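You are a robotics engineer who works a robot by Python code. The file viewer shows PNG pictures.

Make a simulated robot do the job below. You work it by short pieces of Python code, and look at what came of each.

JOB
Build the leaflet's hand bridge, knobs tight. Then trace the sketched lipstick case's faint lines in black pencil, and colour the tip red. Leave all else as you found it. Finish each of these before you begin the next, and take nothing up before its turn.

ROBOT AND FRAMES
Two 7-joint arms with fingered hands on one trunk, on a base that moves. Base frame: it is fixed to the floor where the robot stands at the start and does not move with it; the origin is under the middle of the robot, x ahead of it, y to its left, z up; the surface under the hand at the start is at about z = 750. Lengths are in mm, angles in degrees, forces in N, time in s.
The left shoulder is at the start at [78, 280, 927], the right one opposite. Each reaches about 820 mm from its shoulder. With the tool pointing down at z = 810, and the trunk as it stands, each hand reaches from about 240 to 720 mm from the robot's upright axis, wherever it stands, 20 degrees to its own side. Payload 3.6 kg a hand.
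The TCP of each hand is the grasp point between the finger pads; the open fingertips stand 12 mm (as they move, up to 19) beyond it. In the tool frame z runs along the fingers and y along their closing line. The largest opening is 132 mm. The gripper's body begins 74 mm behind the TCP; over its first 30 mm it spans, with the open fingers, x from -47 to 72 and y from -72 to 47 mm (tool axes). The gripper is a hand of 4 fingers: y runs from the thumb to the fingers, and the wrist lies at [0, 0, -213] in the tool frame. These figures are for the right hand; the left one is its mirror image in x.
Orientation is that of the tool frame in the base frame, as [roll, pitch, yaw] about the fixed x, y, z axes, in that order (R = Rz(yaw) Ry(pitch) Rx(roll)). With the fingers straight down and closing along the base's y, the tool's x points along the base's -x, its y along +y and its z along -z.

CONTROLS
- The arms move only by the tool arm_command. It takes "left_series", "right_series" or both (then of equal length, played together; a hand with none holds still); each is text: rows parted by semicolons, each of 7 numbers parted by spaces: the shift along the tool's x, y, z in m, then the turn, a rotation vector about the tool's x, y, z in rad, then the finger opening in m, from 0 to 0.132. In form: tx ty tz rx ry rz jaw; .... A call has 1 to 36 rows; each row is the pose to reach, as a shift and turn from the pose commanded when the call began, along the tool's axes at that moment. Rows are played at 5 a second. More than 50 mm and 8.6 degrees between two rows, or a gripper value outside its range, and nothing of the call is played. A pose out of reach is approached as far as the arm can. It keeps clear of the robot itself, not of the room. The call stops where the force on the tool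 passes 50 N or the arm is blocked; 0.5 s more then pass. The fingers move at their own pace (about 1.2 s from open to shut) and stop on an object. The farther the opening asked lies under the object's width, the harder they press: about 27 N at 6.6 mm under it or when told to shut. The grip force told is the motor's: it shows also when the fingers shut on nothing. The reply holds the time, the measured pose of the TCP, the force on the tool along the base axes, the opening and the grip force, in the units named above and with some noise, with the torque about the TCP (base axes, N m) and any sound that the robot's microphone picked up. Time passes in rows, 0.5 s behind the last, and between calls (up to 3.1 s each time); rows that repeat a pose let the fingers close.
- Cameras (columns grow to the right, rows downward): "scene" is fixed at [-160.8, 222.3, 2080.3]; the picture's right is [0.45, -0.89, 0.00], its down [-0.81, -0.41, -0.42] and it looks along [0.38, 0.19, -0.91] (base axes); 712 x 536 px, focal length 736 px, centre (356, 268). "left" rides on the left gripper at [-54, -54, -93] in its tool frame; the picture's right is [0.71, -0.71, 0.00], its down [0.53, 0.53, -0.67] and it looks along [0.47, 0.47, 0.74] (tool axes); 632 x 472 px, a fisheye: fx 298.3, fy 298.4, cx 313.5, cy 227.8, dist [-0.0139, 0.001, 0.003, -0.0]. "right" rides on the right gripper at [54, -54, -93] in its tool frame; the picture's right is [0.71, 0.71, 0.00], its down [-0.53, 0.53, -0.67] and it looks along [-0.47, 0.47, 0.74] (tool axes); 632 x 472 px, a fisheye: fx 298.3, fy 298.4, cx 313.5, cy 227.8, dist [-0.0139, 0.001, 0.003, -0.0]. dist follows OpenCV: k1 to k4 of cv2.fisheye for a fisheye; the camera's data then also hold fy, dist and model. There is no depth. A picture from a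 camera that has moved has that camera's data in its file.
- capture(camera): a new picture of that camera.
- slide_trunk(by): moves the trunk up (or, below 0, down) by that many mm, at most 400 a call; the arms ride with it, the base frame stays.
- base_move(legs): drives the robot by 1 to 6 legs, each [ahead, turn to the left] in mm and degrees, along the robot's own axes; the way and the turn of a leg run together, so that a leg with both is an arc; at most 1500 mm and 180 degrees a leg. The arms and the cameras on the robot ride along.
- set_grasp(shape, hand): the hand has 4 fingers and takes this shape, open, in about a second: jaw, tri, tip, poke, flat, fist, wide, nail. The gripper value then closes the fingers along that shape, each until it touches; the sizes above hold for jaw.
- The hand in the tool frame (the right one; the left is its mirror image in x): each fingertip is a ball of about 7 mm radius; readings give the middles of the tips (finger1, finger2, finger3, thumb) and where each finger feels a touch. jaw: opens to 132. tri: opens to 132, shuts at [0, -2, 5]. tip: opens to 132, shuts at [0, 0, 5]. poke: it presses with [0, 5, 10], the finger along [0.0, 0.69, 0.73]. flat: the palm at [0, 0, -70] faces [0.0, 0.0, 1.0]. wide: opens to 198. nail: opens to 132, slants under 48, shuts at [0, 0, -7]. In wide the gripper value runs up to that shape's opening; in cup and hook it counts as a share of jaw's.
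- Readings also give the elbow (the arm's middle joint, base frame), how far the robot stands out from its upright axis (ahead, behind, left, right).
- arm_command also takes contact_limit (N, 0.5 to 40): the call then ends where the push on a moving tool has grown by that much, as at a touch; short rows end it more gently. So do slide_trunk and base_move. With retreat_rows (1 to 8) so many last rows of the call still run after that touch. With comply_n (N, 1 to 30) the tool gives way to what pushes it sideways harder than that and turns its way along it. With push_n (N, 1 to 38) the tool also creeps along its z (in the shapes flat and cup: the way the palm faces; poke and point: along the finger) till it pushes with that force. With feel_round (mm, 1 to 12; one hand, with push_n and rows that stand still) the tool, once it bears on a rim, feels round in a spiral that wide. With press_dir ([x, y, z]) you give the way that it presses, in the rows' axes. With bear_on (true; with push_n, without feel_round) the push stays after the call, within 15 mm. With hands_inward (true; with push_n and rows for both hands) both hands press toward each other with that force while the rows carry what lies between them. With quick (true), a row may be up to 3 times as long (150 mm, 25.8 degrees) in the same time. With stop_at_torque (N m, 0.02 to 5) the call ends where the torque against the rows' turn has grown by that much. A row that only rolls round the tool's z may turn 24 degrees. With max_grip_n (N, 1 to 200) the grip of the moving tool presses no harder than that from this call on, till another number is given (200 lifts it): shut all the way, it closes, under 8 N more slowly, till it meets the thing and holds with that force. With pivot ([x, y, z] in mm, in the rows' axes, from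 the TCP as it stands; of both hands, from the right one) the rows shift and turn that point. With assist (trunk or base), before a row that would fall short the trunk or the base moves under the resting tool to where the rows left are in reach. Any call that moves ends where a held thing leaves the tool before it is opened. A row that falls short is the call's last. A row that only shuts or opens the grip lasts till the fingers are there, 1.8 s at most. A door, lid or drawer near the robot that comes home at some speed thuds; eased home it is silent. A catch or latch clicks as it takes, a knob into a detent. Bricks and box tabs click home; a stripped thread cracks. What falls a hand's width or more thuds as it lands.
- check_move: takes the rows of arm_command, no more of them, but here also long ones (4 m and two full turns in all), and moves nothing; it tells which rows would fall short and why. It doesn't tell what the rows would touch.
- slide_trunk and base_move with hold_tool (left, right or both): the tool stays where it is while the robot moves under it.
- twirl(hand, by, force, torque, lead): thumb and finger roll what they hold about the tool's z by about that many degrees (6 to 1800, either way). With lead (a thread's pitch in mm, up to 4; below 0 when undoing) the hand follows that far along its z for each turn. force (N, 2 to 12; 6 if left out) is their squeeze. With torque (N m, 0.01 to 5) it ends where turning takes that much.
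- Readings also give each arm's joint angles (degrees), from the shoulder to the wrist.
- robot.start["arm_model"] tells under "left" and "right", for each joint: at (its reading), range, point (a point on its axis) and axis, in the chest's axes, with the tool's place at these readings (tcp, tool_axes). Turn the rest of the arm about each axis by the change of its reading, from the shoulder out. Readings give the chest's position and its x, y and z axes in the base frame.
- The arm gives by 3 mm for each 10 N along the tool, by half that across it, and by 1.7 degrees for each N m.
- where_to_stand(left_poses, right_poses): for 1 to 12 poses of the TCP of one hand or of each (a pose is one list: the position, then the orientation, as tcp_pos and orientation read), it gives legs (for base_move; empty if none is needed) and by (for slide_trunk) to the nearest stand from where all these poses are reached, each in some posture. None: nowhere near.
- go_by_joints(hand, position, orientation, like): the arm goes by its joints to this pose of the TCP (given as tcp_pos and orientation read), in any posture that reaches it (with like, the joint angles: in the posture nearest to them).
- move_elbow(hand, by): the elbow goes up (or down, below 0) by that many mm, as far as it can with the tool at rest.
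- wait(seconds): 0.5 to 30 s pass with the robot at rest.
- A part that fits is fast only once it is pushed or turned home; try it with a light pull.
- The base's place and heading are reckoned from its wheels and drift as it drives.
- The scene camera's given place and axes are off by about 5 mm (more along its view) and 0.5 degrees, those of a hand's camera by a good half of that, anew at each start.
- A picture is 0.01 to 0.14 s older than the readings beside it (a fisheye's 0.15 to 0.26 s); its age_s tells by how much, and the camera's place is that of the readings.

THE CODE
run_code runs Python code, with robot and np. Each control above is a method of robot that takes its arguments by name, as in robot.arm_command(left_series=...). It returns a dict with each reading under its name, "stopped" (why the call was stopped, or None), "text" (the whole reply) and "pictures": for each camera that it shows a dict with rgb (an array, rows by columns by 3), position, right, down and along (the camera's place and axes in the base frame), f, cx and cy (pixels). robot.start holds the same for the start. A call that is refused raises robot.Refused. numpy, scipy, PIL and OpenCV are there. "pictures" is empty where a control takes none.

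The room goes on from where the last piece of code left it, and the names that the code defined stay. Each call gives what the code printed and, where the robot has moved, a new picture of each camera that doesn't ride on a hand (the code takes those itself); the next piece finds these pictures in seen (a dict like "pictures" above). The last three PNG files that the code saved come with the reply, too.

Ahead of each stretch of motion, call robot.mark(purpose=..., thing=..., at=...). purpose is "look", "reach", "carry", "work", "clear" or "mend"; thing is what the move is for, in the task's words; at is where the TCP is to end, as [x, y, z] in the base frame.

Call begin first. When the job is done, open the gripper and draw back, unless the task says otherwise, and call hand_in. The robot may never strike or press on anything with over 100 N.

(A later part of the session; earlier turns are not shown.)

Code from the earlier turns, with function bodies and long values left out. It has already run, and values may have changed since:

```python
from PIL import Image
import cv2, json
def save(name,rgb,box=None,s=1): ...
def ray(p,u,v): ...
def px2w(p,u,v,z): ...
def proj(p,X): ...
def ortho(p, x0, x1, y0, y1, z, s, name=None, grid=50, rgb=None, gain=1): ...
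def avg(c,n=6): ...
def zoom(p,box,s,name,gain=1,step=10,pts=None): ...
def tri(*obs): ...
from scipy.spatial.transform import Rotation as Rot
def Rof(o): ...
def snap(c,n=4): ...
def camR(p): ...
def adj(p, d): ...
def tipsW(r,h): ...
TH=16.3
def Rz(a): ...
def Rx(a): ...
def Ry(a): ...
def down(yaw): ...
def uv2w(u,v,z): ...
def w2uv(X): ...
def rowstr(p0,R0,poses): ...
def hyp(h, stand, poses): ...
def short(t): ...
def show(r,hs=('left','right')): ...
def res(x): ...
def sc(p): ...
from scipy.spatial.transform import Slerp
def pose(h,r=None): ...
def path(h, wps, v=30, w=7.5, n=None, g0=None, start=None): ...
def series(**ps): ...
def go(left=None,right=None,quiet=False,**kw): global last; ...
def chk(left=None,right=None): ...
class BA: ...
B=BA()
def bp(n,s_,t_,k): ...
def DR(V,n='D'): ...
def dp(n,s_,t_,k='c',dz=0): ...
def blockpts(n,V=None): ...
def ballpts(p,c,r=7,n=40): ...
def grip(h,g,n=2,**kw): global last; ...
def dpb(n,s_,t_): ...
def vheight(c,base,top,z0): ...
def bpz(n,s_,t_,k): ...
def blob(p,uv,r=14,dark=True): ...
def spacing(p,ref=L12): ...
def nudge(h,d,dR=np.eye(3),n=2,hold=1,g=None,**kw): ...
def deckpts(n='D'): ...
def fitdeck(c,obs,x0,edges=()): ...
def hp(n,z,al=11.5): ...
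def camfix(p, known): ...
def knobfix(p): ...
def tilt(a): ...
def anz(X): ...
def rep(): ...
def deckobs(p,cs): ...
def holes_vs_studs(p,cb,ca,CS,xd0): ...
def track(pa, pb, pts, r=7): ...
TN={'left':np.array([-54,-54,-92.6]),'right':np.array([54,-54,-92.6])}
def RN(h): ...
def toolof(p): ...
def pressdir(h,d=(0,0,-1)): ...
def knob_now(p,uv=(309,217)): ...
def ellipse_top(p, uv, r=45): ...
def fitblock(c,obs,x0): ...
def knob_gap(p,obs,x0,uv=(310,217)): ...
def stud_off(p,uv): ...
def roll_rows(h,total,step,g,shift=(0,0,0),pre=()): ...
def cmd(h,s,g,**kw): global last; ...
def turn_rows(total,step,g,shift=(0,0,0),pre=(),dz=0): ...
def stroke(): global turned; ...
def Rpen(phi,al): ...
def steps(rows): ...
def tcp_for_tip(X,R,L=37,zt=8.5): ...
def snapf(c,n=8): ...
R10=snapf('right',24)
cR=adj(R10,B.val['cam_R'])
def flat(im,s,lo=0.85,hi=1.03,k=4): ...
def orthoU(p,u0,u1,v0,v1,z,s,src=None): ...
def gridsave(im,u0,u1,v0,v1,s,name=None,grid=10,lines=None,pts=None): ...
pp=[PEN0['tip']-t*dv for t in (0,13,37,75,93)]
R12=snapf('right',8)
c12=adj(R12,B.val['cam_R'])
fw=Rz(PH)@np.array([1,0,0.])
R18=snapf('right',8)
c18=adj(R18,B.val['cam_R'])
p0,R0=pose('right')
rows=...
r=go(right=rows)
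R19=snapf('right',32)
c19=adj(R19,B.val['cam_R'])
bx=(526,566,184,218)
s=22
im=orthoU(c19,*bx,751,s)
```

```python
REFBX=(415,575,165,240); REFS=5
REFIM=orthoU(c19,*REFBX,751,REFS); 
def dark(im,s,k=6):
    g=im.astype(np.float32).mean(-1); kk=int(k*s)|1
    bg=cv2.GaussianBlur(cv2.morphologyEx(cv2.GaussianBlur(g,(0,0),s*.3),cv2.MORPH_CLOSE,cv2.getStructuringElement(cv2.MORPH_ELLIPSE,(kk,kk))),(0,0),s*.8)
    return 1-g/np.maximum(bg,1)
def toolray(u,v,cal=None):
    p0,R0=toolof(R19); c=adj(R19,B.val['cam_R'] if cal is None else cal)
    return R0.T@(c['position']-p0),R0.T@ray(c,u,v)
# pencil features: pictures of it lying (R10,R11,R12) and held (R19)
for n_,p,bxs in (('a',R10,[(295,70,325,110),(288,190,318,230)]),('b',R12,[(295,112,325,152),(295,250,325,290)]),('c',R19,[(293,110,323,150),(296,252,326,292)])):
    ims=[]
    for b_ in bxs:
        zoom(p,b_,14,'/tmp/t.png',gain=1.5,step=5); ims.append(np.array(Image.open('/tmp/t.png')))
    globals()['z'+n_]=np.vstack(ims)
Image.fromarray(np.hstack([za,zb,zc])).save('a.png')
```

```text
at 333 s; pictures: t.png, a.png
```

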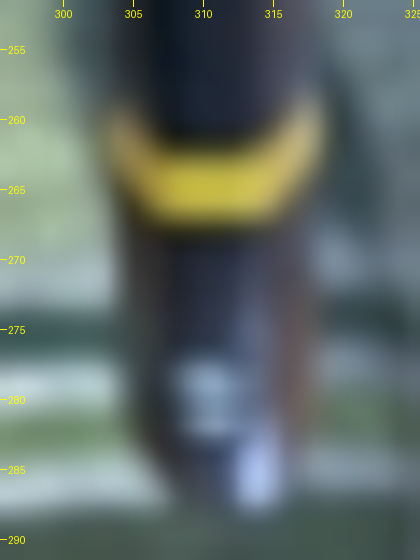

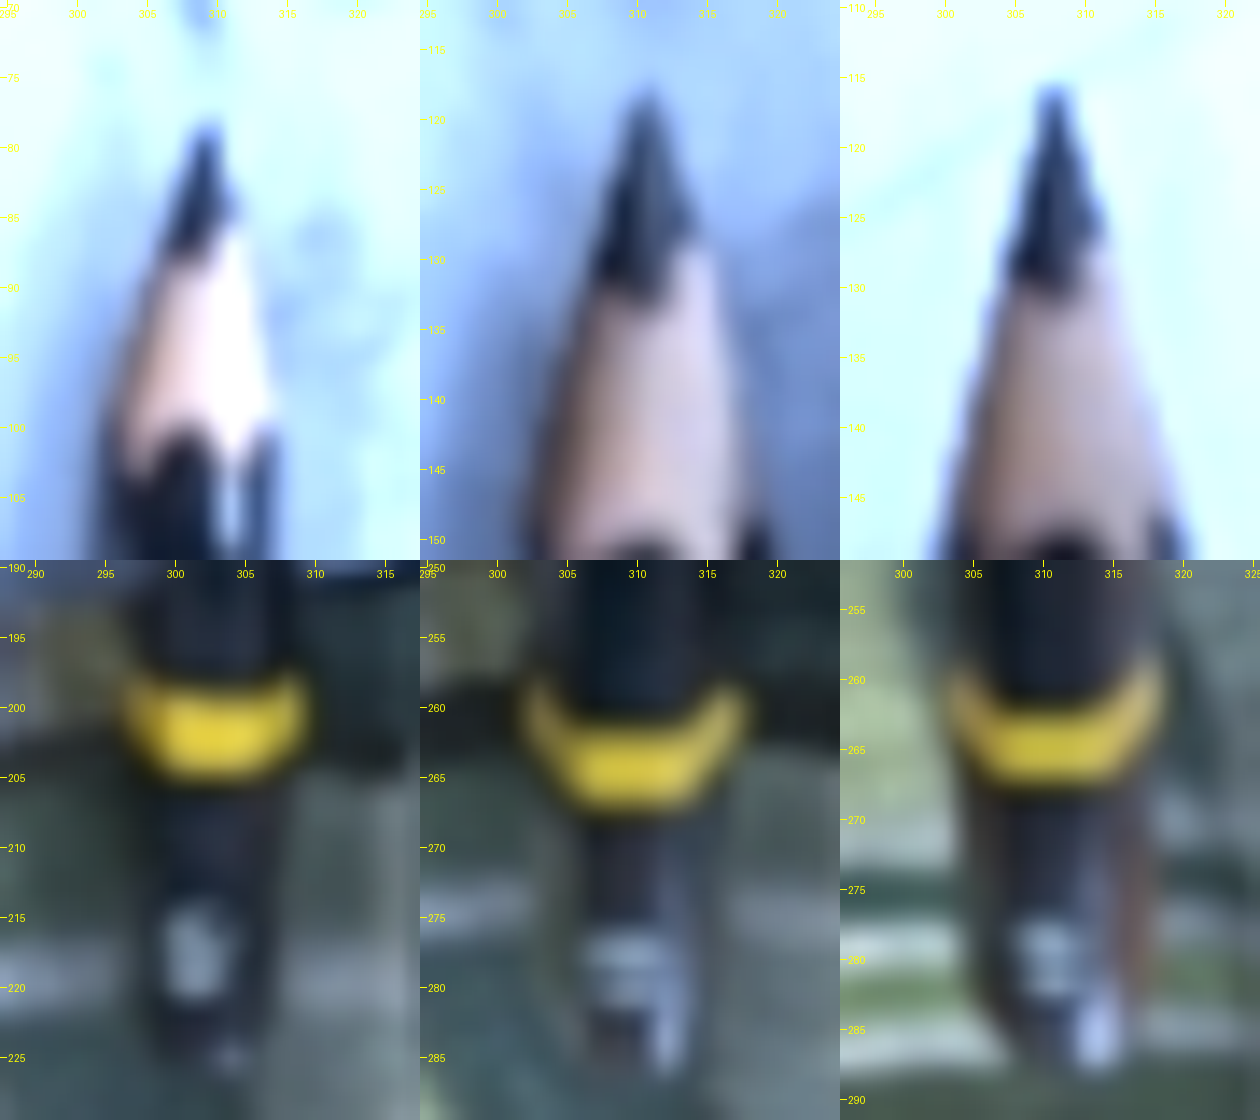

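```python
print(tri((cR,309.2,78.2),(c12,310.8,117.8)),tri((cR,303,200.3),(c12,309.8,260.5)))
p12,R12m=toolof(R12)
for z in (751.5,753): print(R12m.T@(px2w(c12,310.8,117.8,z)-p12))
o,d=toolray(307.8,115.7)
for zt in (8,10,12): X=o+d*(zt-o[2])/d[2]; print(X.round(1),(X[0]-X[1])/2**.5)
o2,d2=toolray(310.9,261)
for zt in (6,8,10): X2=o2+d2*(zt-o2[2])/d2[2]; print(X2.round(1),(X2[0]-X2[1])/2**.5)
TIP=o+d*(10-o[2])/d[2]
ZP=751.5
def W(u,v,h=0): return uv2w(u,v,ZP+h)
RD=Rpen(TH+180,42)
def TP(u,v,h,R=None):
    R=RD if R is None else R
    return W(u,v,h)-R@TIP
p0,R0=pose('right'); print('tip now',w2uv(p0+R0@TIP))
Rm=Rpen(135,20)
rows=path('right',[(TP(484,212,42,Rm),Rm,0),(TP(486,219,13),RD,0)],w=7.2)
print(len(rows),steps(rows),[round((p+R@TIP)[2]-ZP,1) for p,R,g in rows])
chk(right=rows+[(TP(u,v,0),RD,0) for u,v in ((495,219),(432,201),(490,185))])
```

```text
(array([410.1, 335.5, 751.4]), [0.2, 0.2]) (array([388.2, 262.4, 762.1]), [0.0, 0.0])
[ 27.41 -26.15  11.78]
[ 27.84 -26.56  10.2 ]
[ 28.3 -28.5   8. ] 40.137648463765956
[ 27.7 -28.   10. ] 39.397430251398646
[ 27.2 -27.5  12. ] 38.657212039031336
[-24.6  25.8   6. ] -35.673698190718596
[-26.2  27.4   8. ] -37.91470290936305
[-27.8  28.9  10. ] -40.155707628007505
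tip now [485.12 198.78 803.31]
20 (np.float64(5.4176603156092025), np.float64(6.959164089051277)) [np.float64(51.6), np.float64(51.0), np.float64(50.2), np.float64(49.2), np.float64(48.1), np.float64(46.8), np.float64(45.6), np.float64(44.3), np.float64(43.1), np.float64(41.9), np.float64(40.3), np.float64(38.2), np.float64(35.6), np.float64(32.5), np.float64(29.2), np.float64(25.6), np.float64(21.8), np.float64(17.9), np.float64(14.3), np.float64(13.0)]
[23] every row is in reach
at 333 s; pictures: scene
```

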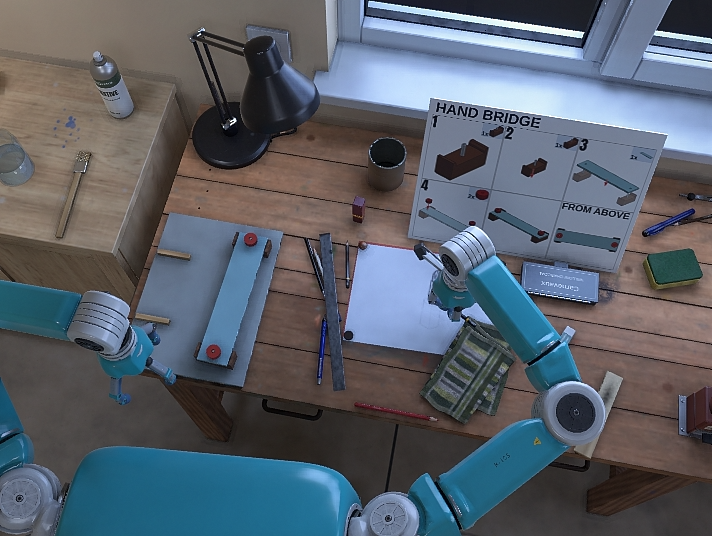

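```python
robot.mark(purpose='carry',thing='black pencil to the faint lines',at=rows[-1][0].round(1).tolist())
r=go(right=rows+[rows[-1]]); print(r.get('right_touch'))
R20=snapf('right',16); c20=adj(R20,B.val['cam_R']); print(toolof(R20)[0],rows[-1][0])
Image.fromarray(R20['rgb']).resize((1264,944),Image.BICUBIC).save('a.png')
LINES=[[(494.8,212.5),(493.7,215.8),(491,219.2),(439.3,218.8),(432,201.2),(439.6,184.7),(490,184.9),(493.5,187)],[(487.2,219),(480.2,202),(485.8,185.2)],[(480.2,202),(432,201.2)]]
bx=(422,572,160,245); im=orthoU(c20,*bx,751,7)
Image.fromarray(np.hstack([np.array(gridsave(im,*bx,7)),np.array(gridsave(flat(im,7),*bx,7,lines=LINES))])).save('b.png')
```

```text
stopped: None clock 338.8
right [425.5, 354.7, 797.8] [147.5, 28.0, 142.8] F [-0.2, -0.1, -0.4] M [0.0, 0.02, 0.01] w 8.1 gf 20.4
   tips [[9.0, -0.5, 4.5], [-0.3, 9.4, 4.8], [-8.5, -0.4, 3.6], [0.3, -8.4, 3.8]] J [84.6, 81.7, -69.1, 124.6, 55.6, -70.9, 31.8] elbow [228.3, 31.3, 982.5]
  > right joints allow a turn about the tool's z of: [190.0, -210.0]
[[6.4, -2.9, 8.5], [-2.8, 7.0, 8.5], [-7.1, 2.9, 9.7], [2.3, -7.6, 7.9]]
[424.62 354.86 796.95] [426.62 353.14 798.29]
at 339 s; pictures: scene, a.png, b.png
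```

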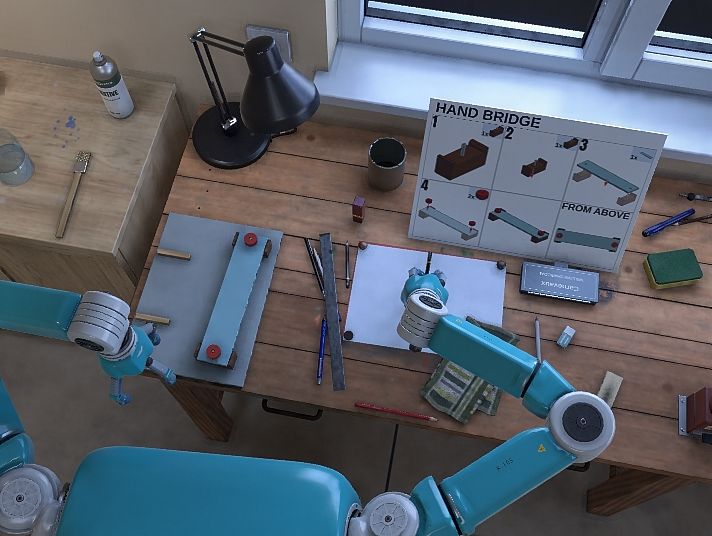

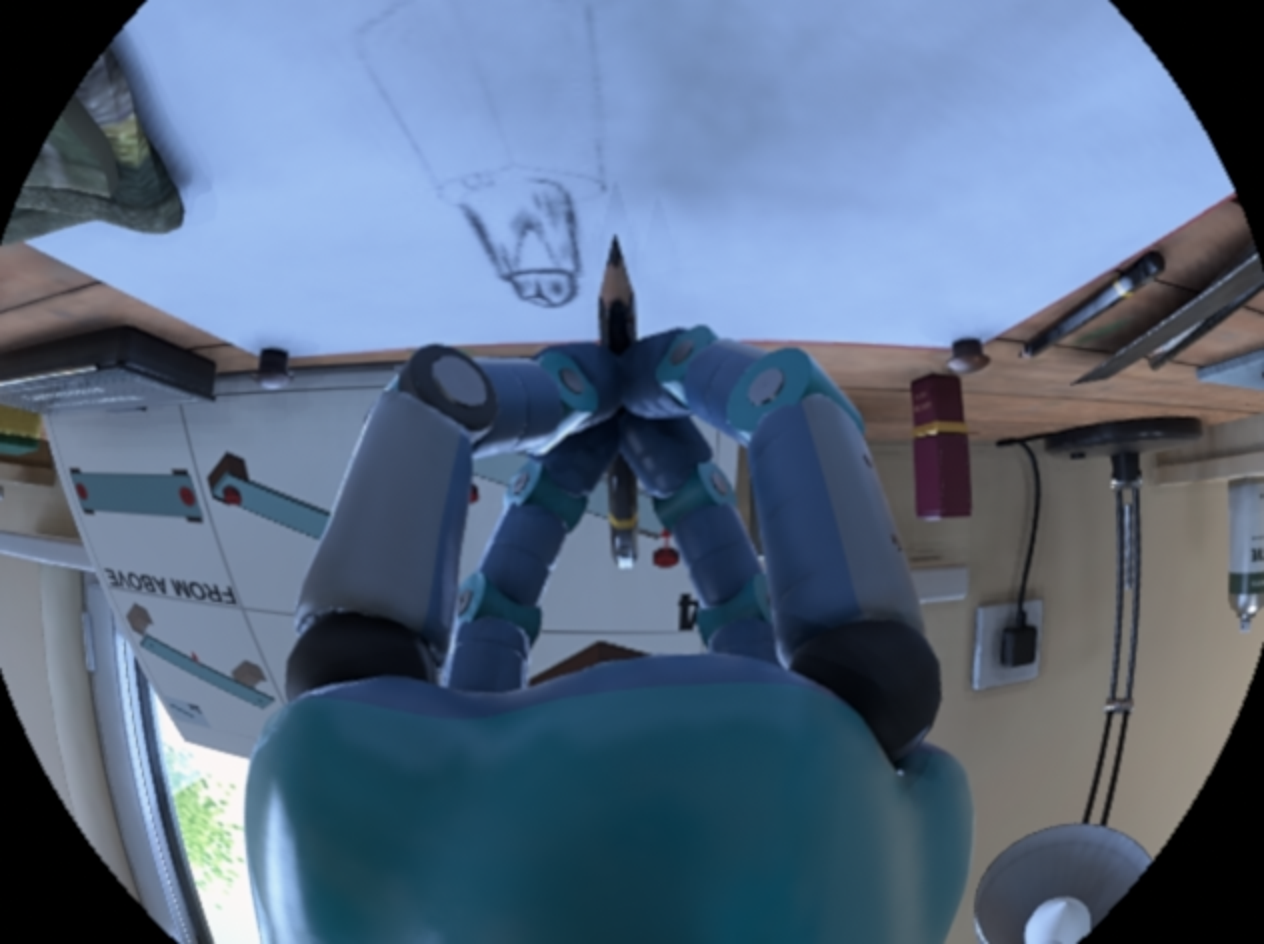

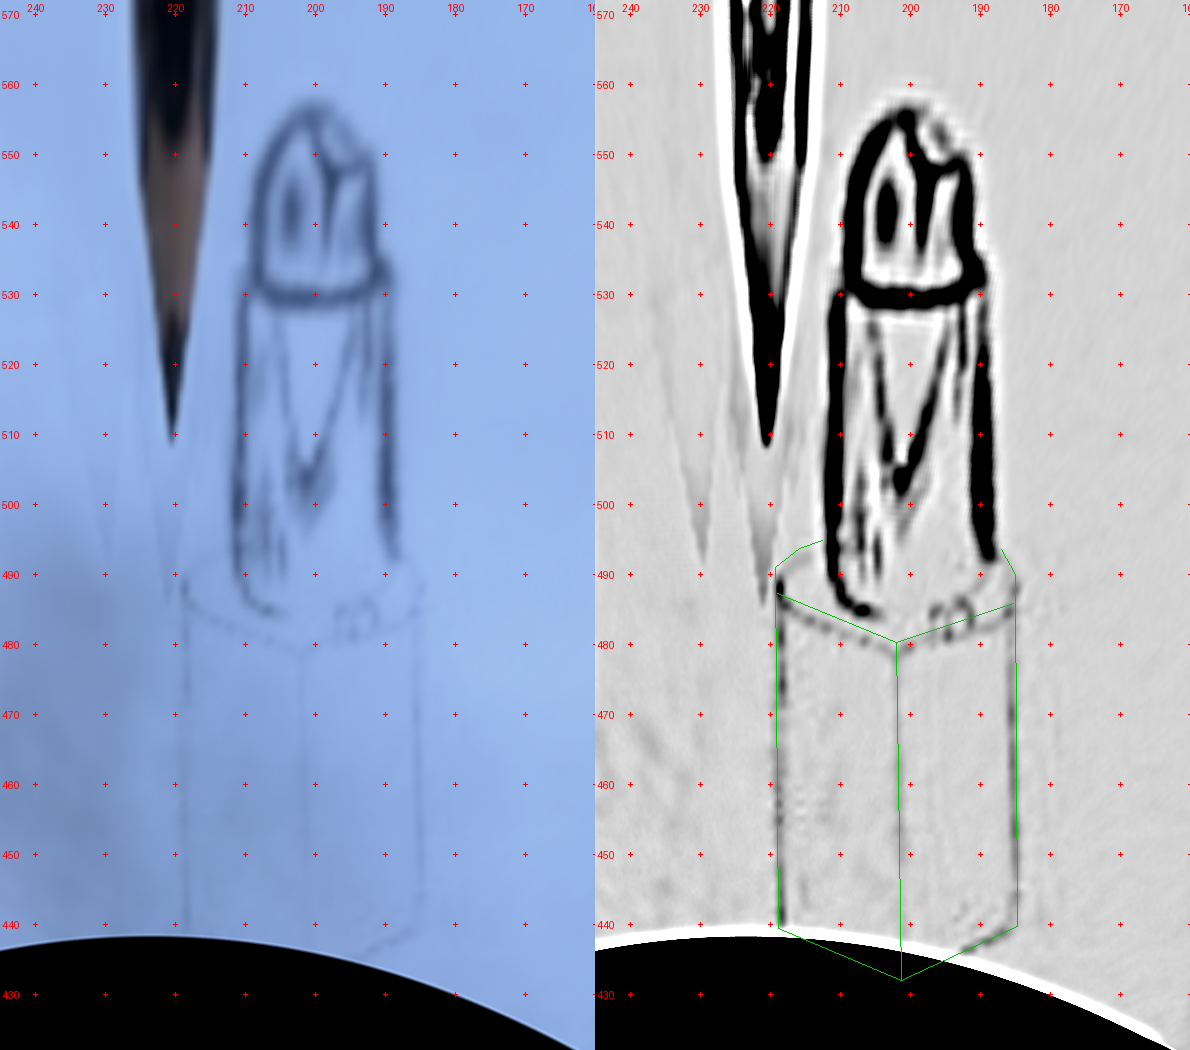

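```python
robot.mark(purpose='mend',thing='grip on the black pencil',at=pose('right')[0].tolist())
r=grip('right',0,1,max_grip_n=10); print(r.get('right_touch'))
R21=snapf('right',8)
ims=[]
for p in (R19,R20,R21):
    zoom(p,(270,105,350,295),5.2,'/tmp/t.png',gain=1.5,step=10); ims.append(np.array(Image.open('/tmp/t.png')))
Image.fromarray(np.hstack(ims)).save('a.png')
```

```text
stopped: None clock 339.5
right [425.4, 354.8, 797.8] [147.5, 28.0, 142.9] F [0.1, 0.1, -0.7] M [-0.02, 0.01, 0.0] w 8.2 gf 11.3
   tips [[9.0, -0.5, 4.5], [0.0, 9.7, 4.2], [-8.5, -0.4, 3.6], [-0.5, -8.3, 3.8]] J [84.6, 81.7, -69.1, 124.6, 55.6, -70.9, 31.8] elbow [228.3, 31.3, 982.5]
  > right joints allow a turn about the tool's z of: [190.0, -210.0]
[[6.6, -3.7, 8.5], [-2.5, 6.5, 8.0], [-6.9, 2.9, 8.0], [2.9, -6.2, 7.7]]
at 340 s; pictures: scene, t.png, a.png
```

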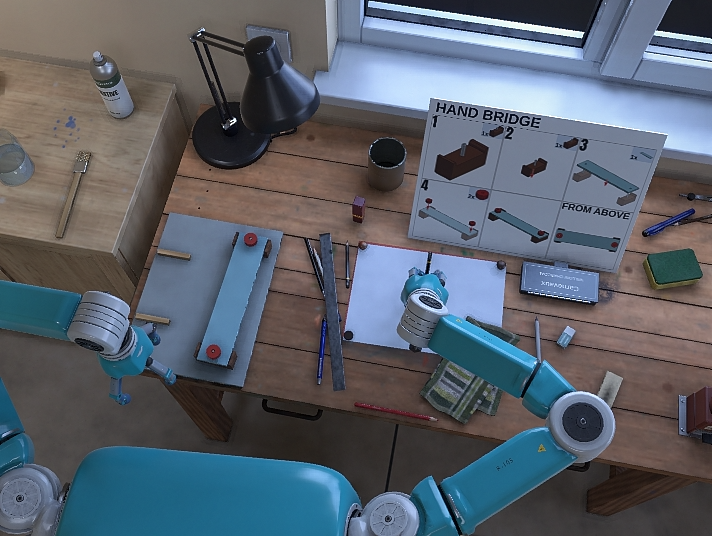

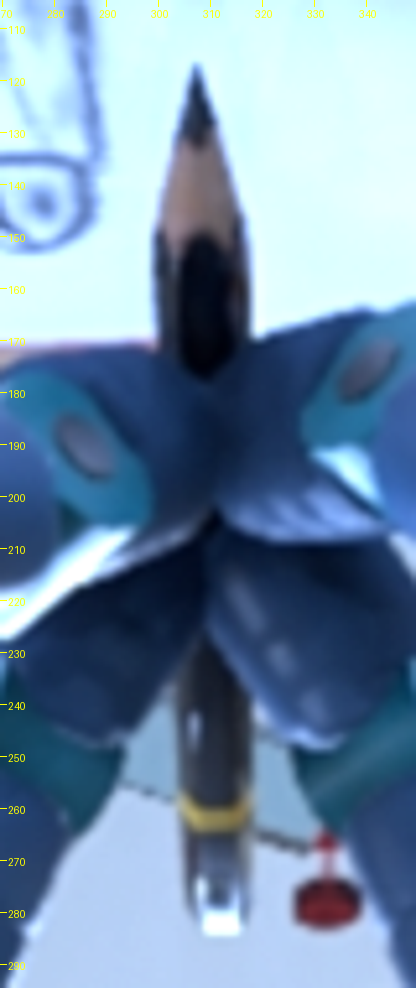

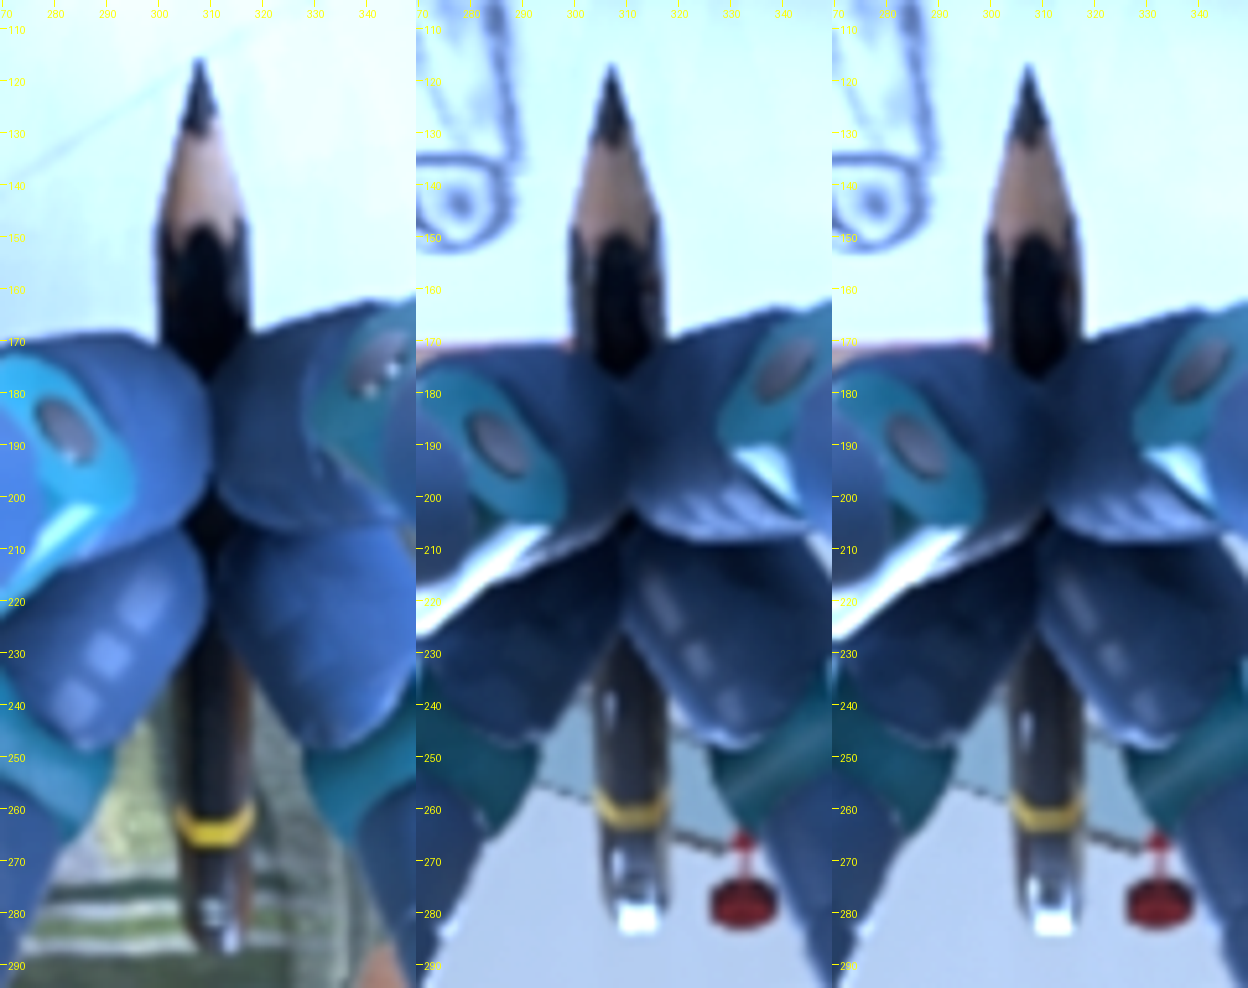

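```python
o,d=toolray(307.2,117); o2,d2=toolray(311.2,258.3)
for dz in (0,2,4):
    from scipy.optimize import brentq
    f_=lambda z:np.linalg.norm((o+d*(z+dz/2-o[2])/d[2])-(o2+d2*(z-dz/2-o2[2])/d2[2]))-77.05
    z=brentq(f_,-10,30); print(dz,z,(o+d*(z+dz/2-o[2])/d[2]).round(1),(o2+d2*(z-dz/2-o2[2])/d2[2]).round(1))
TIP=o+d*(11.3-o[2])/d[2]; BAND=o2+d2*(10.3-o2[2])/d2[2]; EAX=(TIP-BAND)/np.linalg.norm(TIP-BAND); END=TIP-94.5*EAX; print(TIP,END)
RH2=Rpen(TH+270,42); PH2=TP(425,228,28,RH2)
endW=PH2+RH2@END; e=RH2@EAX; print(w2uv(endW),e)
def Rax(e,camdir,h='left'):
    z=e/np.linalg.norm(e); c=np.array(camdir,float); c=c-z*(c@z); c/=np.linalg.norm(c); s_=np.cross(z,c)
    ct=np.array([-1,-1,0.])/2**.5 if h=='left' else np.array([1,-1,0.])/2**.5; zt=np.array([0,0,1.])
    return np.column_stack([c,s_,z])@np.column_stack([ct,np.cross(zt,ct),zt]).T
RLH=Rax(e,uv2w(-1,0,0.45)); PLH=endW+8*e; PLpre=endW-32*e
pl,Rl=pose('left'); print(np.degrees(Rot.from_matrix(Rl.T@RLH).magnitude()))
Rlm=Slerp([0,1],Rot.from_matrix(np.array([Rl,RLH])))(0.6).as_matrix()
Lrows=path('left',[(uv2w(350,470,915),Rlm,60),(PLpre-22*e,RLH,42),(PLpre,RLH,40)],v=28,w=7)
Rmm=Rpen(TH+225,42)
Rrows=path('right',[(TP(462,226,25,Rmm),Rmm,0),(PH2,RH2,0)],w=5.5)
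print(len(Lrows),len(Rrows),steps(Lrows),steps(Rrows))
Lx=Lrows+[(PLH,RLH,40)]
print(robot.check_move(**series(left=Lx,right=Rrows))['text'])
for (p,R,g) in Lrows[::3]: print(w2uv(p).round(0),w2uv(p+R@TN['left']).round(0),w2uv(p-213*R[:,2]).round(0))
```

```text
0 10.21726191253493 [ 27.1 -27.7  10.2] [-26.4  27.7  10.2]
2 12.214430135004248 [ 26.3 -27.   13.2] [-27.2  28.5  11.2]
4 14.139870460922797 [ 25.4 -26.3  16.1] [-27.9  29.2  12.1]
[ 26.81 -27.46  11.3 ] [-38.77  40.56  10.07]
[423.28 297.39 843.63] [ 0.22 -0.7  -0.68]
165.0967862836119
26 18 (np.float64(20.045387576344616), np.float64(6.963134134025004)) (np.float64(7.078480241970202), np.float64(5.455202088683609))
every row is in reach
left fingertips at the last pose, as now bent (base frame): [[312.0, 358.0, 869.0], [373.0, 393.0, 853.0], [338.0, 432.0, 802.0], [276.0, 396.0, 818.0]]
right fingertips at the last pose, as now bent (base frame): [[332.0, 354.0, 806.0], [329.0, 363.0, 815.0], [342.0, 366.0, 815.0], [344.0, 357.0, 808.0]]
[222. 664. 901.] [284. 711. 992.] [ 225.  666. 1114.]
[251. 623. 908.] [307. 691. 989.] [ 282.  636. 1118.]
[280. 581. 912.] [321. 668. 985.] [ 334.  614. 1116.]
[307. 539. 914.] [327. 638. 980.] [ 376.  597. 1108.]
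[333. 498. 915.] [329. 600. 977.] [ 405.  584. 1096.]
[359. 456. 915.] [330. 555. 976.] [ 423.  569. 1083.]
[386. 417. 909.] [335. 503. 974.] [ 433.  553. 1066.]
[410. 375. 896.] [343. 444. 969.] [ 431.  527. 1045.]
[423. 328. 873.] [349. 379. 952.] [ 419.  484. 1017.]
at 340 s; pictures: scene
```

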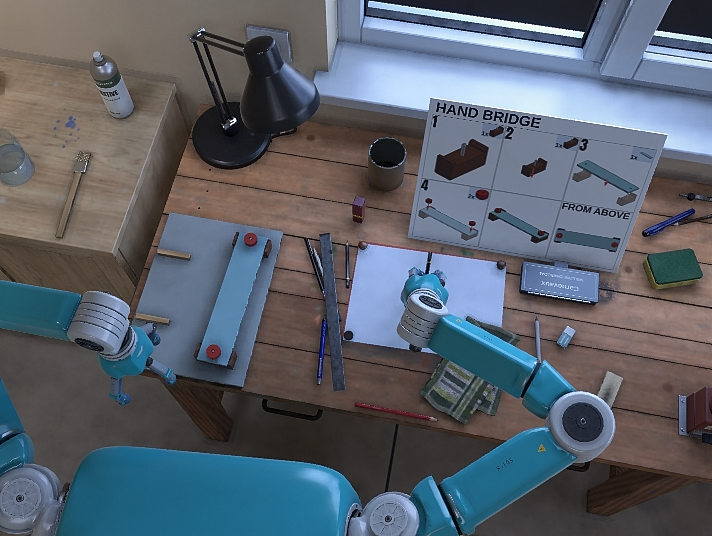

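```python
robot.mark(purpose='mend',thing='grip on the black pencil (left hand takes its rear end)',at=PLpre.round(1).tolist())
r=go(left=Lrows+[Lrows[-1]],right=Rrows); print(r.get('right_touch'))
R22=snapf('right',8); L22=snapf('left',8)
c22=adj(R22,B.val['cam_R']); l22=adj(L22,B.val['cam_L'])
pr,Rr=toolof(R22); pl,Rl=toolof(L22)
pts=np.array([pr+Rr@TIP,pr+Rr@BAND,pr+Rr@END]); ax=np.array([pl+Rl@[0,0,z] for z in (5,20,32,50)])
zoom(L22,(200,60,440,300),5,'a.png',gain=1.4,step=20,pts=proj(l22,np.vstack([pts,ax])))
zoom(R22,(200,100,440,340),5,'b.png',gain=1.4,step=20,pts=proj(c22,np.vstack([pts,ax])))
print(proj(l22,pts).round(1),proj(l22,ax).round(1),Rl.T@(pts[2]-pl))
```

```text
stopped: None clock 345.7
left [315.4, 424.6, 864.5] [153.1, 40.8, 70.0] F [0.7, -0.3, 0.6] M [-0.04, -0.01, 0.02] w 41.1 gf 0.1
   tips [[-27.6, 0.1, 4.6], [-0.1, 27.1, 4.4], [27.1, -0.1, 5.2], [0.3, -26.6, 4.5]] J [117.4, 20.7, -86.8, 71.6, 134.2, -40.1, 29.2] elbow [68.4, 781.2, 1035.7]
right [337.5, 355.7, 814.0] [147.4, 28.3, -127.1] F [-0.5, 0.2, -0.5] M [-0.01, -0.04, 0.0] w 7.7 gf 10.0
   tips [[9.0, -0.5, 4.5], [0.0, 9.1, 4.6], [-9.3, 0.1, 5.1], [0.3, -8.4, 3.9]] J [73.1, 89.3, -58.6, 106.7, 132.7, -62.1, -103.5] elbow [198.4, -9.2, 982.9]
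  > left joints allow a turn about the tool's z of: [210.0, -160.0]
  > right joints allow a turn about the tool's z of: [290.0, -70.0]
[[6.7, -2.7, 9.2], [-3.8, 6.7, 9.2], [-6.5, 2.9, 9.2], [3.0, -5.9, 7.6]]
[[310.3 110.1]
 [307.6 157.5]
 [306.7 174.9]] [[308.9 210.2]
 [309.3 189.9]
 [309.7 176. ]
 [310.1 158.5]] [-1.63  0.42 31.72]
at 346 s; pictures: scene, a.png, b.png
```

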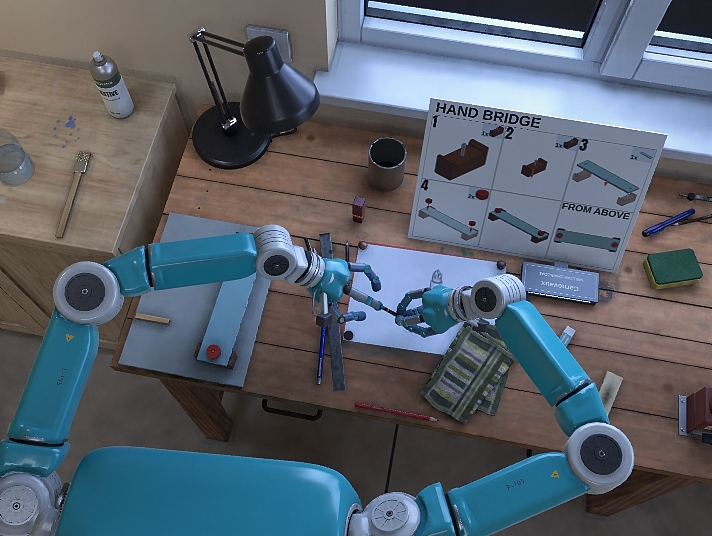

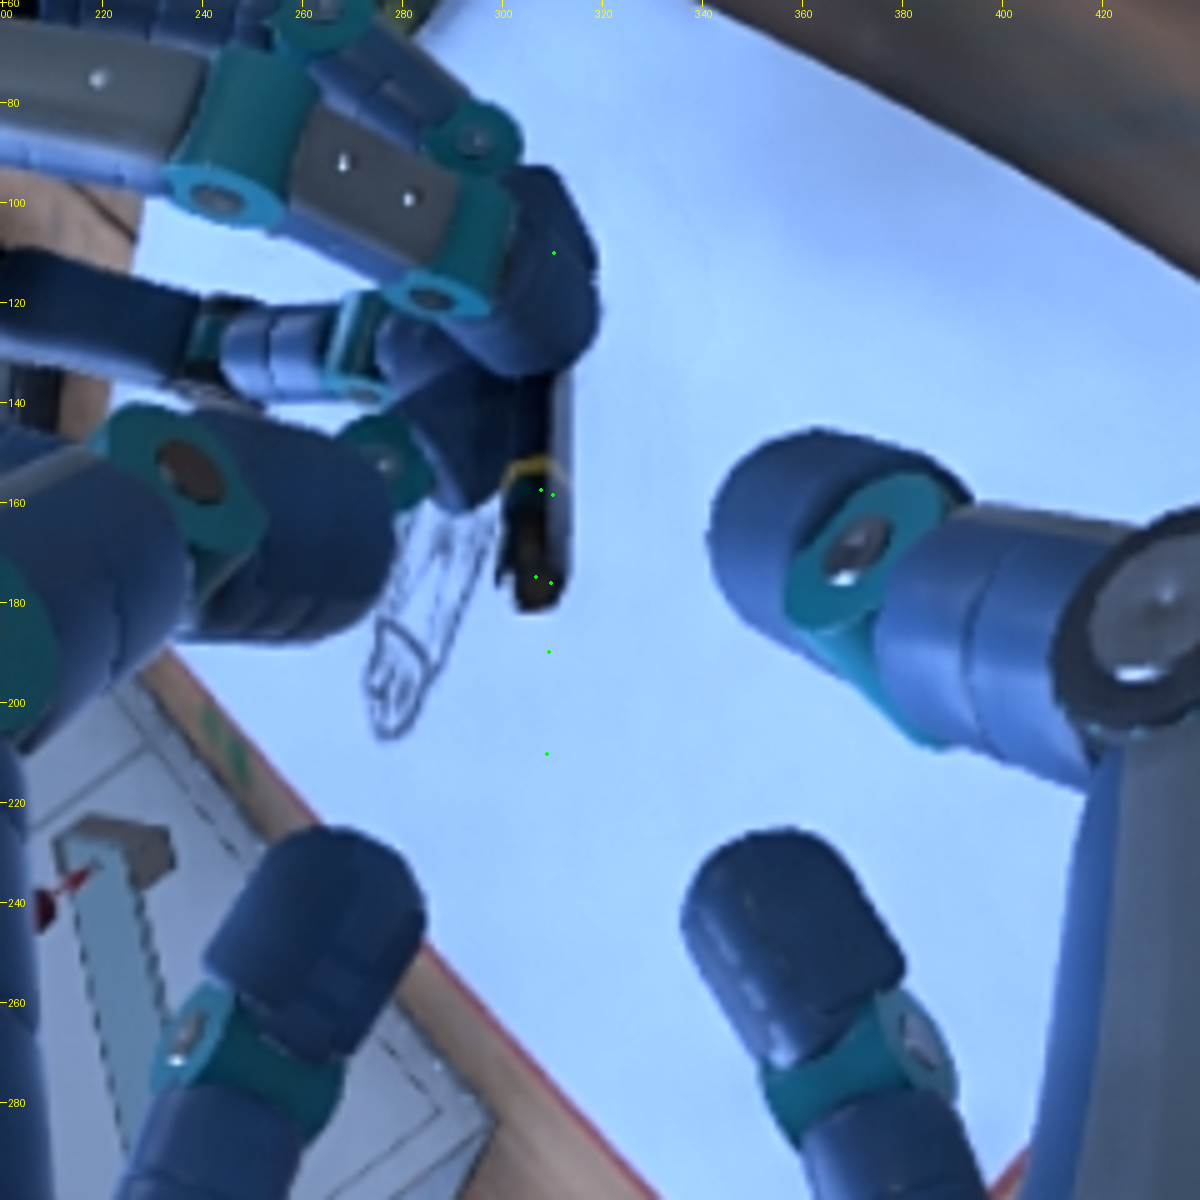

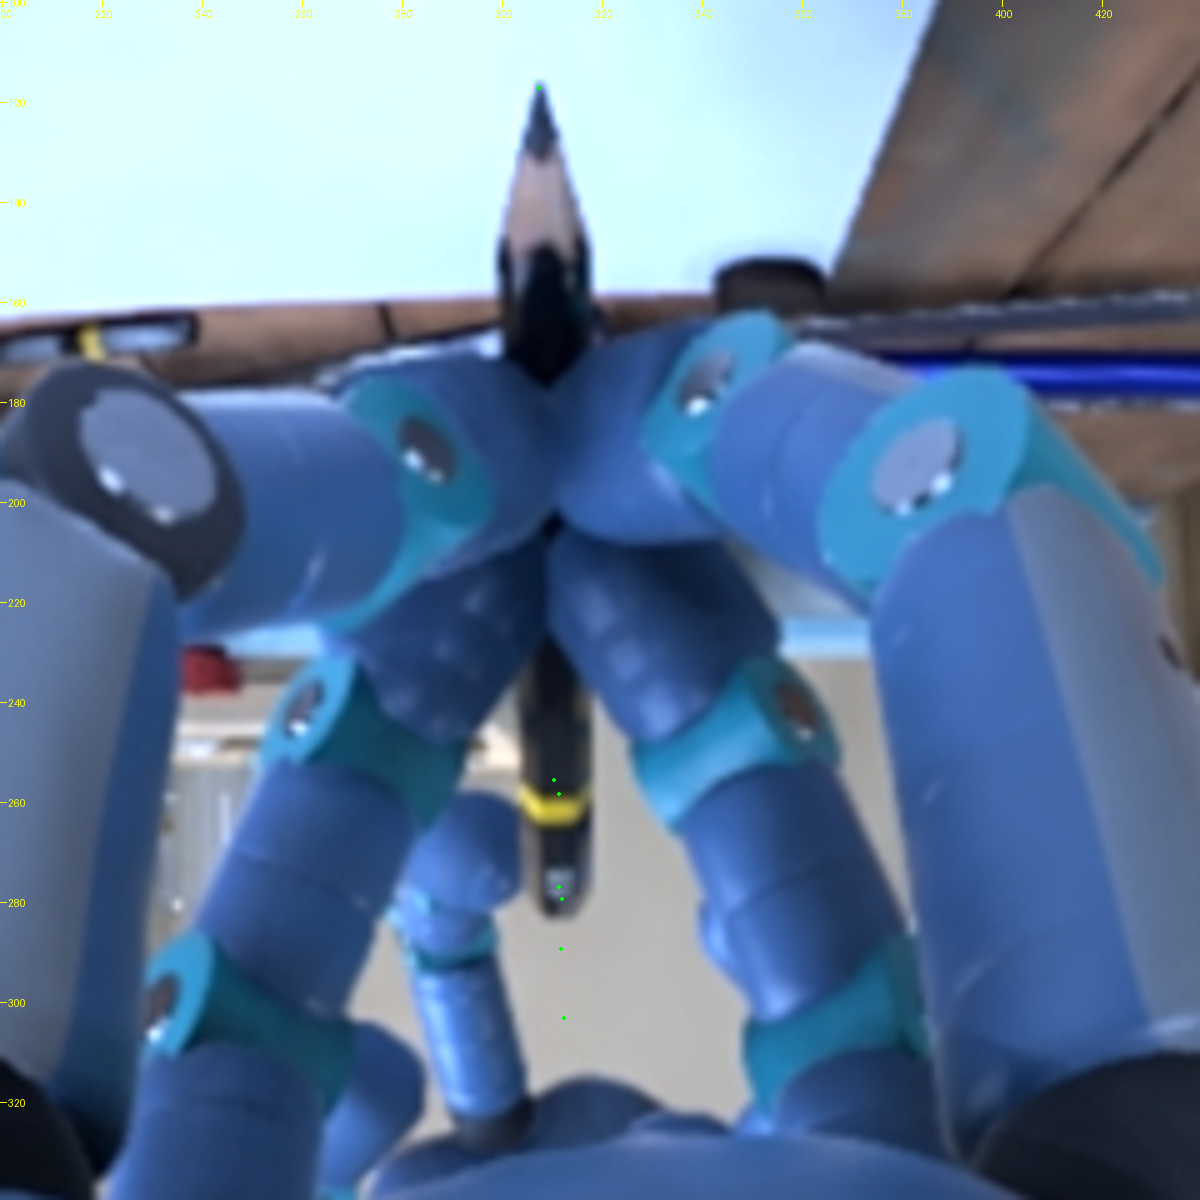

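```python
pl,Rl=pose('left'); tgt=pl+Rl@np.array([-1.5,0.5,41.])
robot.mark(purpose='mend',thing='grip on the black pencil (left hand takes its rear end)',at=tgt.round(1).tolist())
rows=path('left',[(tgt,Rl,24)],v=9)
r=go(left=rows+[rows[-1]])
R23=snapf('right',8); L23=snapf('left',8)
c23=adj(R23,B.val['cam_R']); l23=adj(L23,B.val['cam_L'])
pr,Rr=toolof(R23); pl,Rl=toolof(L23)
pts=np.array([pr+Rr@TIP,pr+Rr@BAND,pr+Rr@END]); ax=np.array([pl+Rl@[0,0,z] for z in (-10,5,20,32,50)])
zoom(L23,(220,100,400,280),6,'a.png',gain=1.4,step=20,pts=proj(l23,np.vstack([pts,ax])))
zoom(R23,(220,170,400,350),6,'b.png',gain=1.4,step=20,pts=proj(c23,np.vstack([pts,ax])))
print(proj(l23,pts).round(1),proj(l23,ax).round(1),Rl.T@(pts[2]-pl),Rl.T@(pts[1]-pl))
```

```text
stopped: None clock 347.7
left [324.0, 396.5, 838.6] [153.1, 40.8, 70.0] F [0.2, 0.0, -0.6] M [-0.02, 0.02, -0.01] w 24.5 gf 0.0
   tips [[-18.2, -0.5, 4.7], [0.5, 18.6, 4.9], [17.6, -0.2, 5.1], [0.2, -19.0, 5.2]] J [115.7, 14.2, -86.9, 65.7, 132.6, -39.1, 28.8] elbow [75.1, 754.3, 1016.6]
  > left joints allow a turn about the tool's z of: [210.0, -160.0]
[[311.8 132.3]
 [309.2 204.1]
 [308.3 231.9]] [[308.3 234.8]
 [308.9 210.2]
 [309.3 189.9]
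 [309.7 176. ]
 [310.1 158.5]] [ 0.25  0.33 -7.94] [0.35 0.24 9.82]
at 348 s; pictures: scene, a.png, b.png
```

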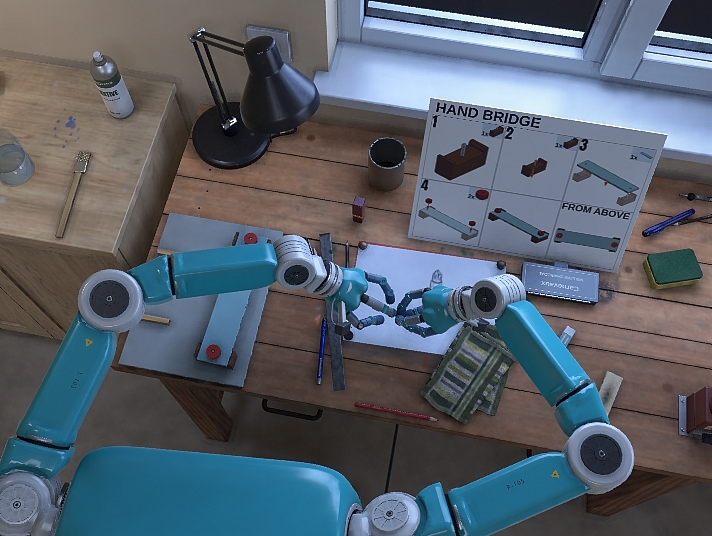

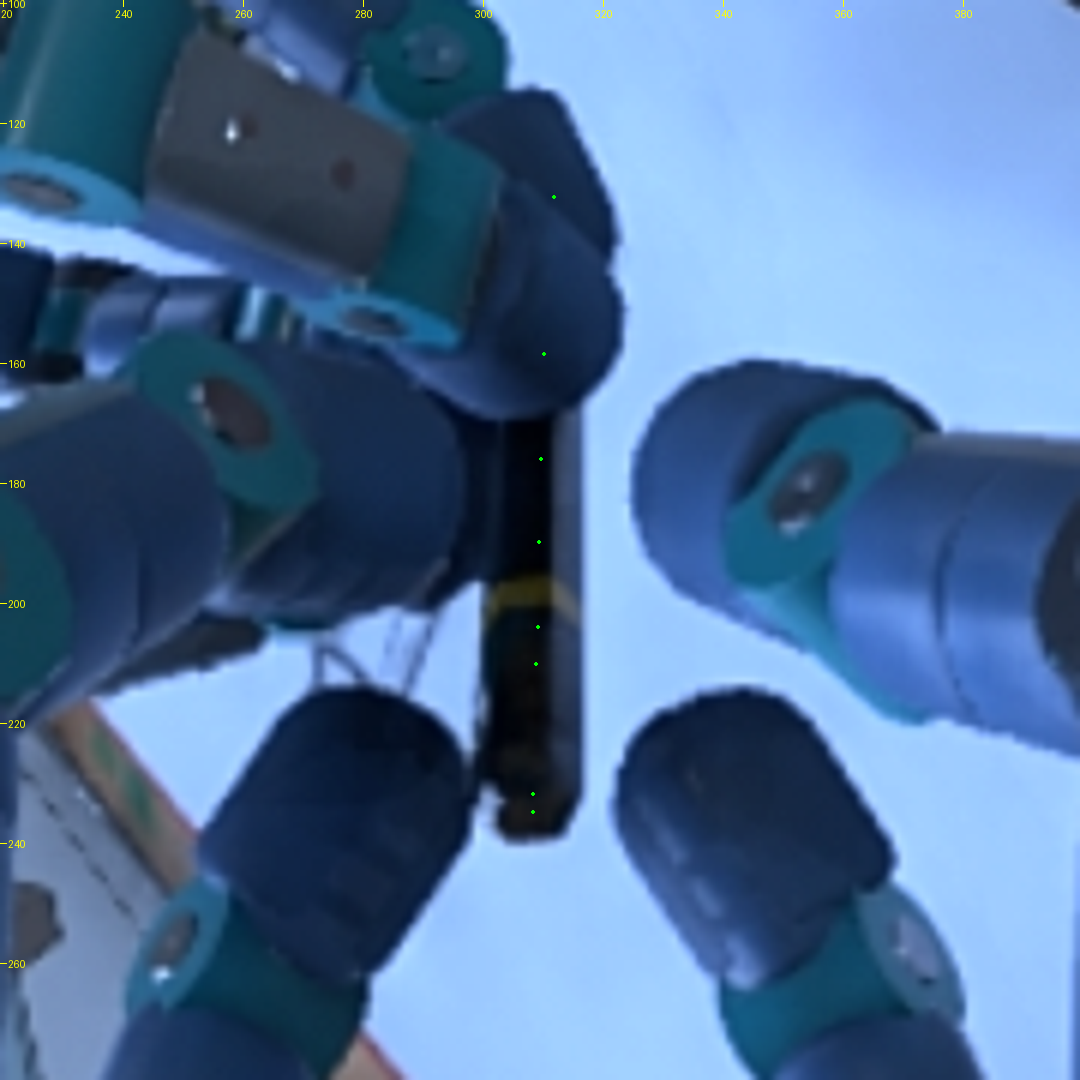

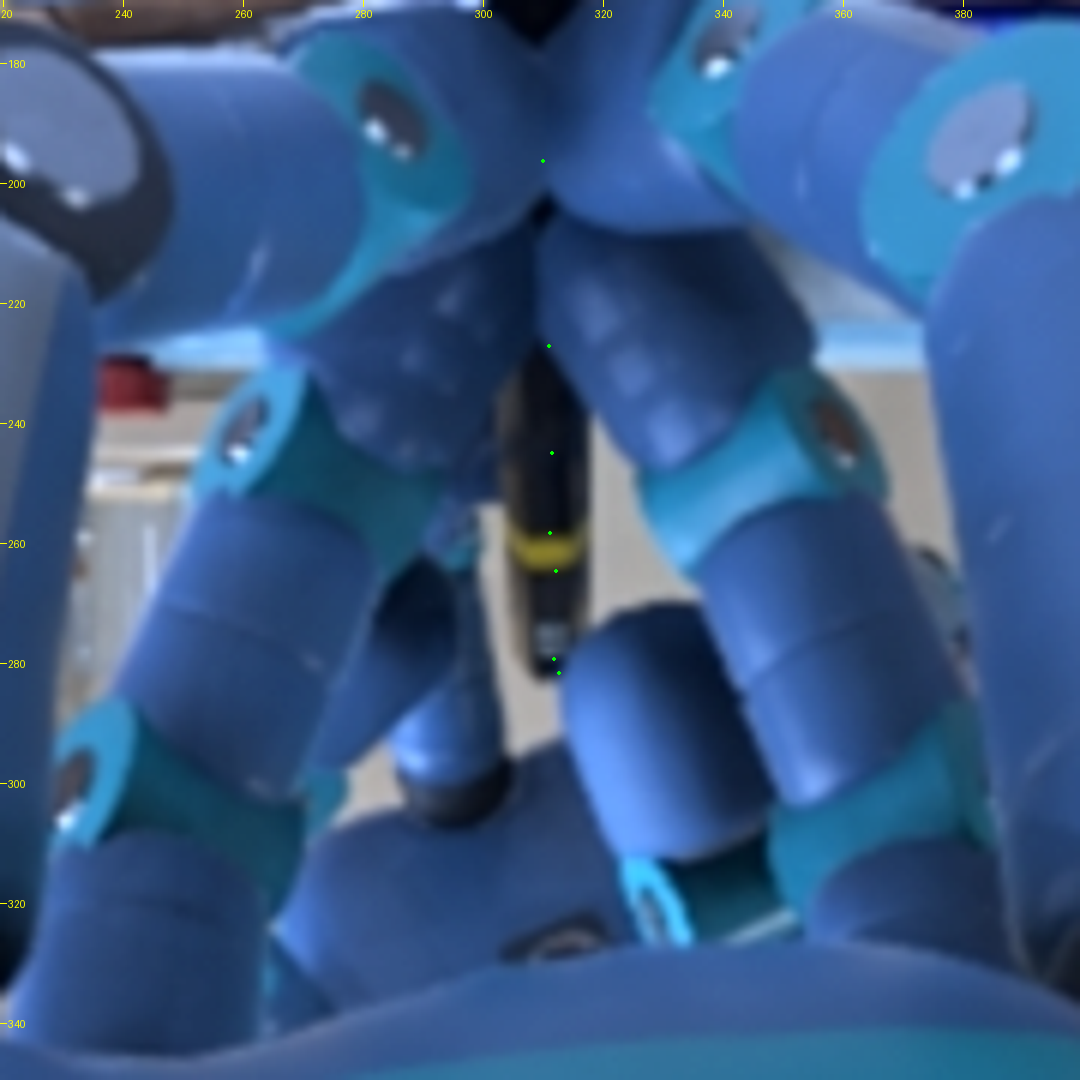

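```python
r=grip('left',0,1,max_grip_n=7.5); print(r.get('left_touch'),r.get('right_touch'),r['right_ft_force'])
R24=snapf('right',6); L24=snapf('left',6)
zoom(L24,(220,100,400,300),3.3,'/tmp/t1.png',gain=1.4,step=20); zoom(R24,(220,100,400,300),3.3,'/tmp/t2.png',gain=1.4,step=20)
def side(*fs,name='a.png'): Image.fromarray(np.hstack([np.array(Image.open(f_)) if isinstance(f_,str) else np.array(f_) for f_ in fs])).save(name)
def zm(p,box,s,**kw):
    import io
    b=io.BytesIO(); b.name='x.png'; zoom(p,box,s,b,**kw); b.seek(0); return Image.open(b).convert('RGB')
side(zm(L24,(220,100,400,300),3.4,gain=1.4,step=20),zm(R24,(220,100,400,300),3.4,gain=1.4,step=20))
```

```text
stopped: None clock 349.2
left [323.9, 396.1, 839.0] [153.1, 40.8, 70.0] F [-0.3, -0.8, 1.3] M [0.02, 0.0, 0.0] w 3.3 gf 7.3
   tips [[-8.1, -0.2, 4.9], [-0.1, 8.9, 5.6], [7.9, 0.1, 5.4], [0.4, -6.7, 5.2]] J [115.7, 14.2, -86.9, 65.7, 132.6, -39.1, 28.8] elbow [75.1, 754.3, 1016.6]
  > left joints allow a turn about the tool's z of: [210.0, -160.0]
[[-3.2, 1.8, 4.9], [0.4, 5.0, 4.5], [5.5, 2.9, 5.7], [0.0, -1.3, 5.1]] [[6.4, -3.1, 9.9], [-2.6, 7.5, 8.5], [-8.0, 2.9, 9.1], [3.4, -6.7, 8.7]] [-0.9, 0.1, 0.1]
at 349 s; pictures: scene, t1.png, t2.png, a.png
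```

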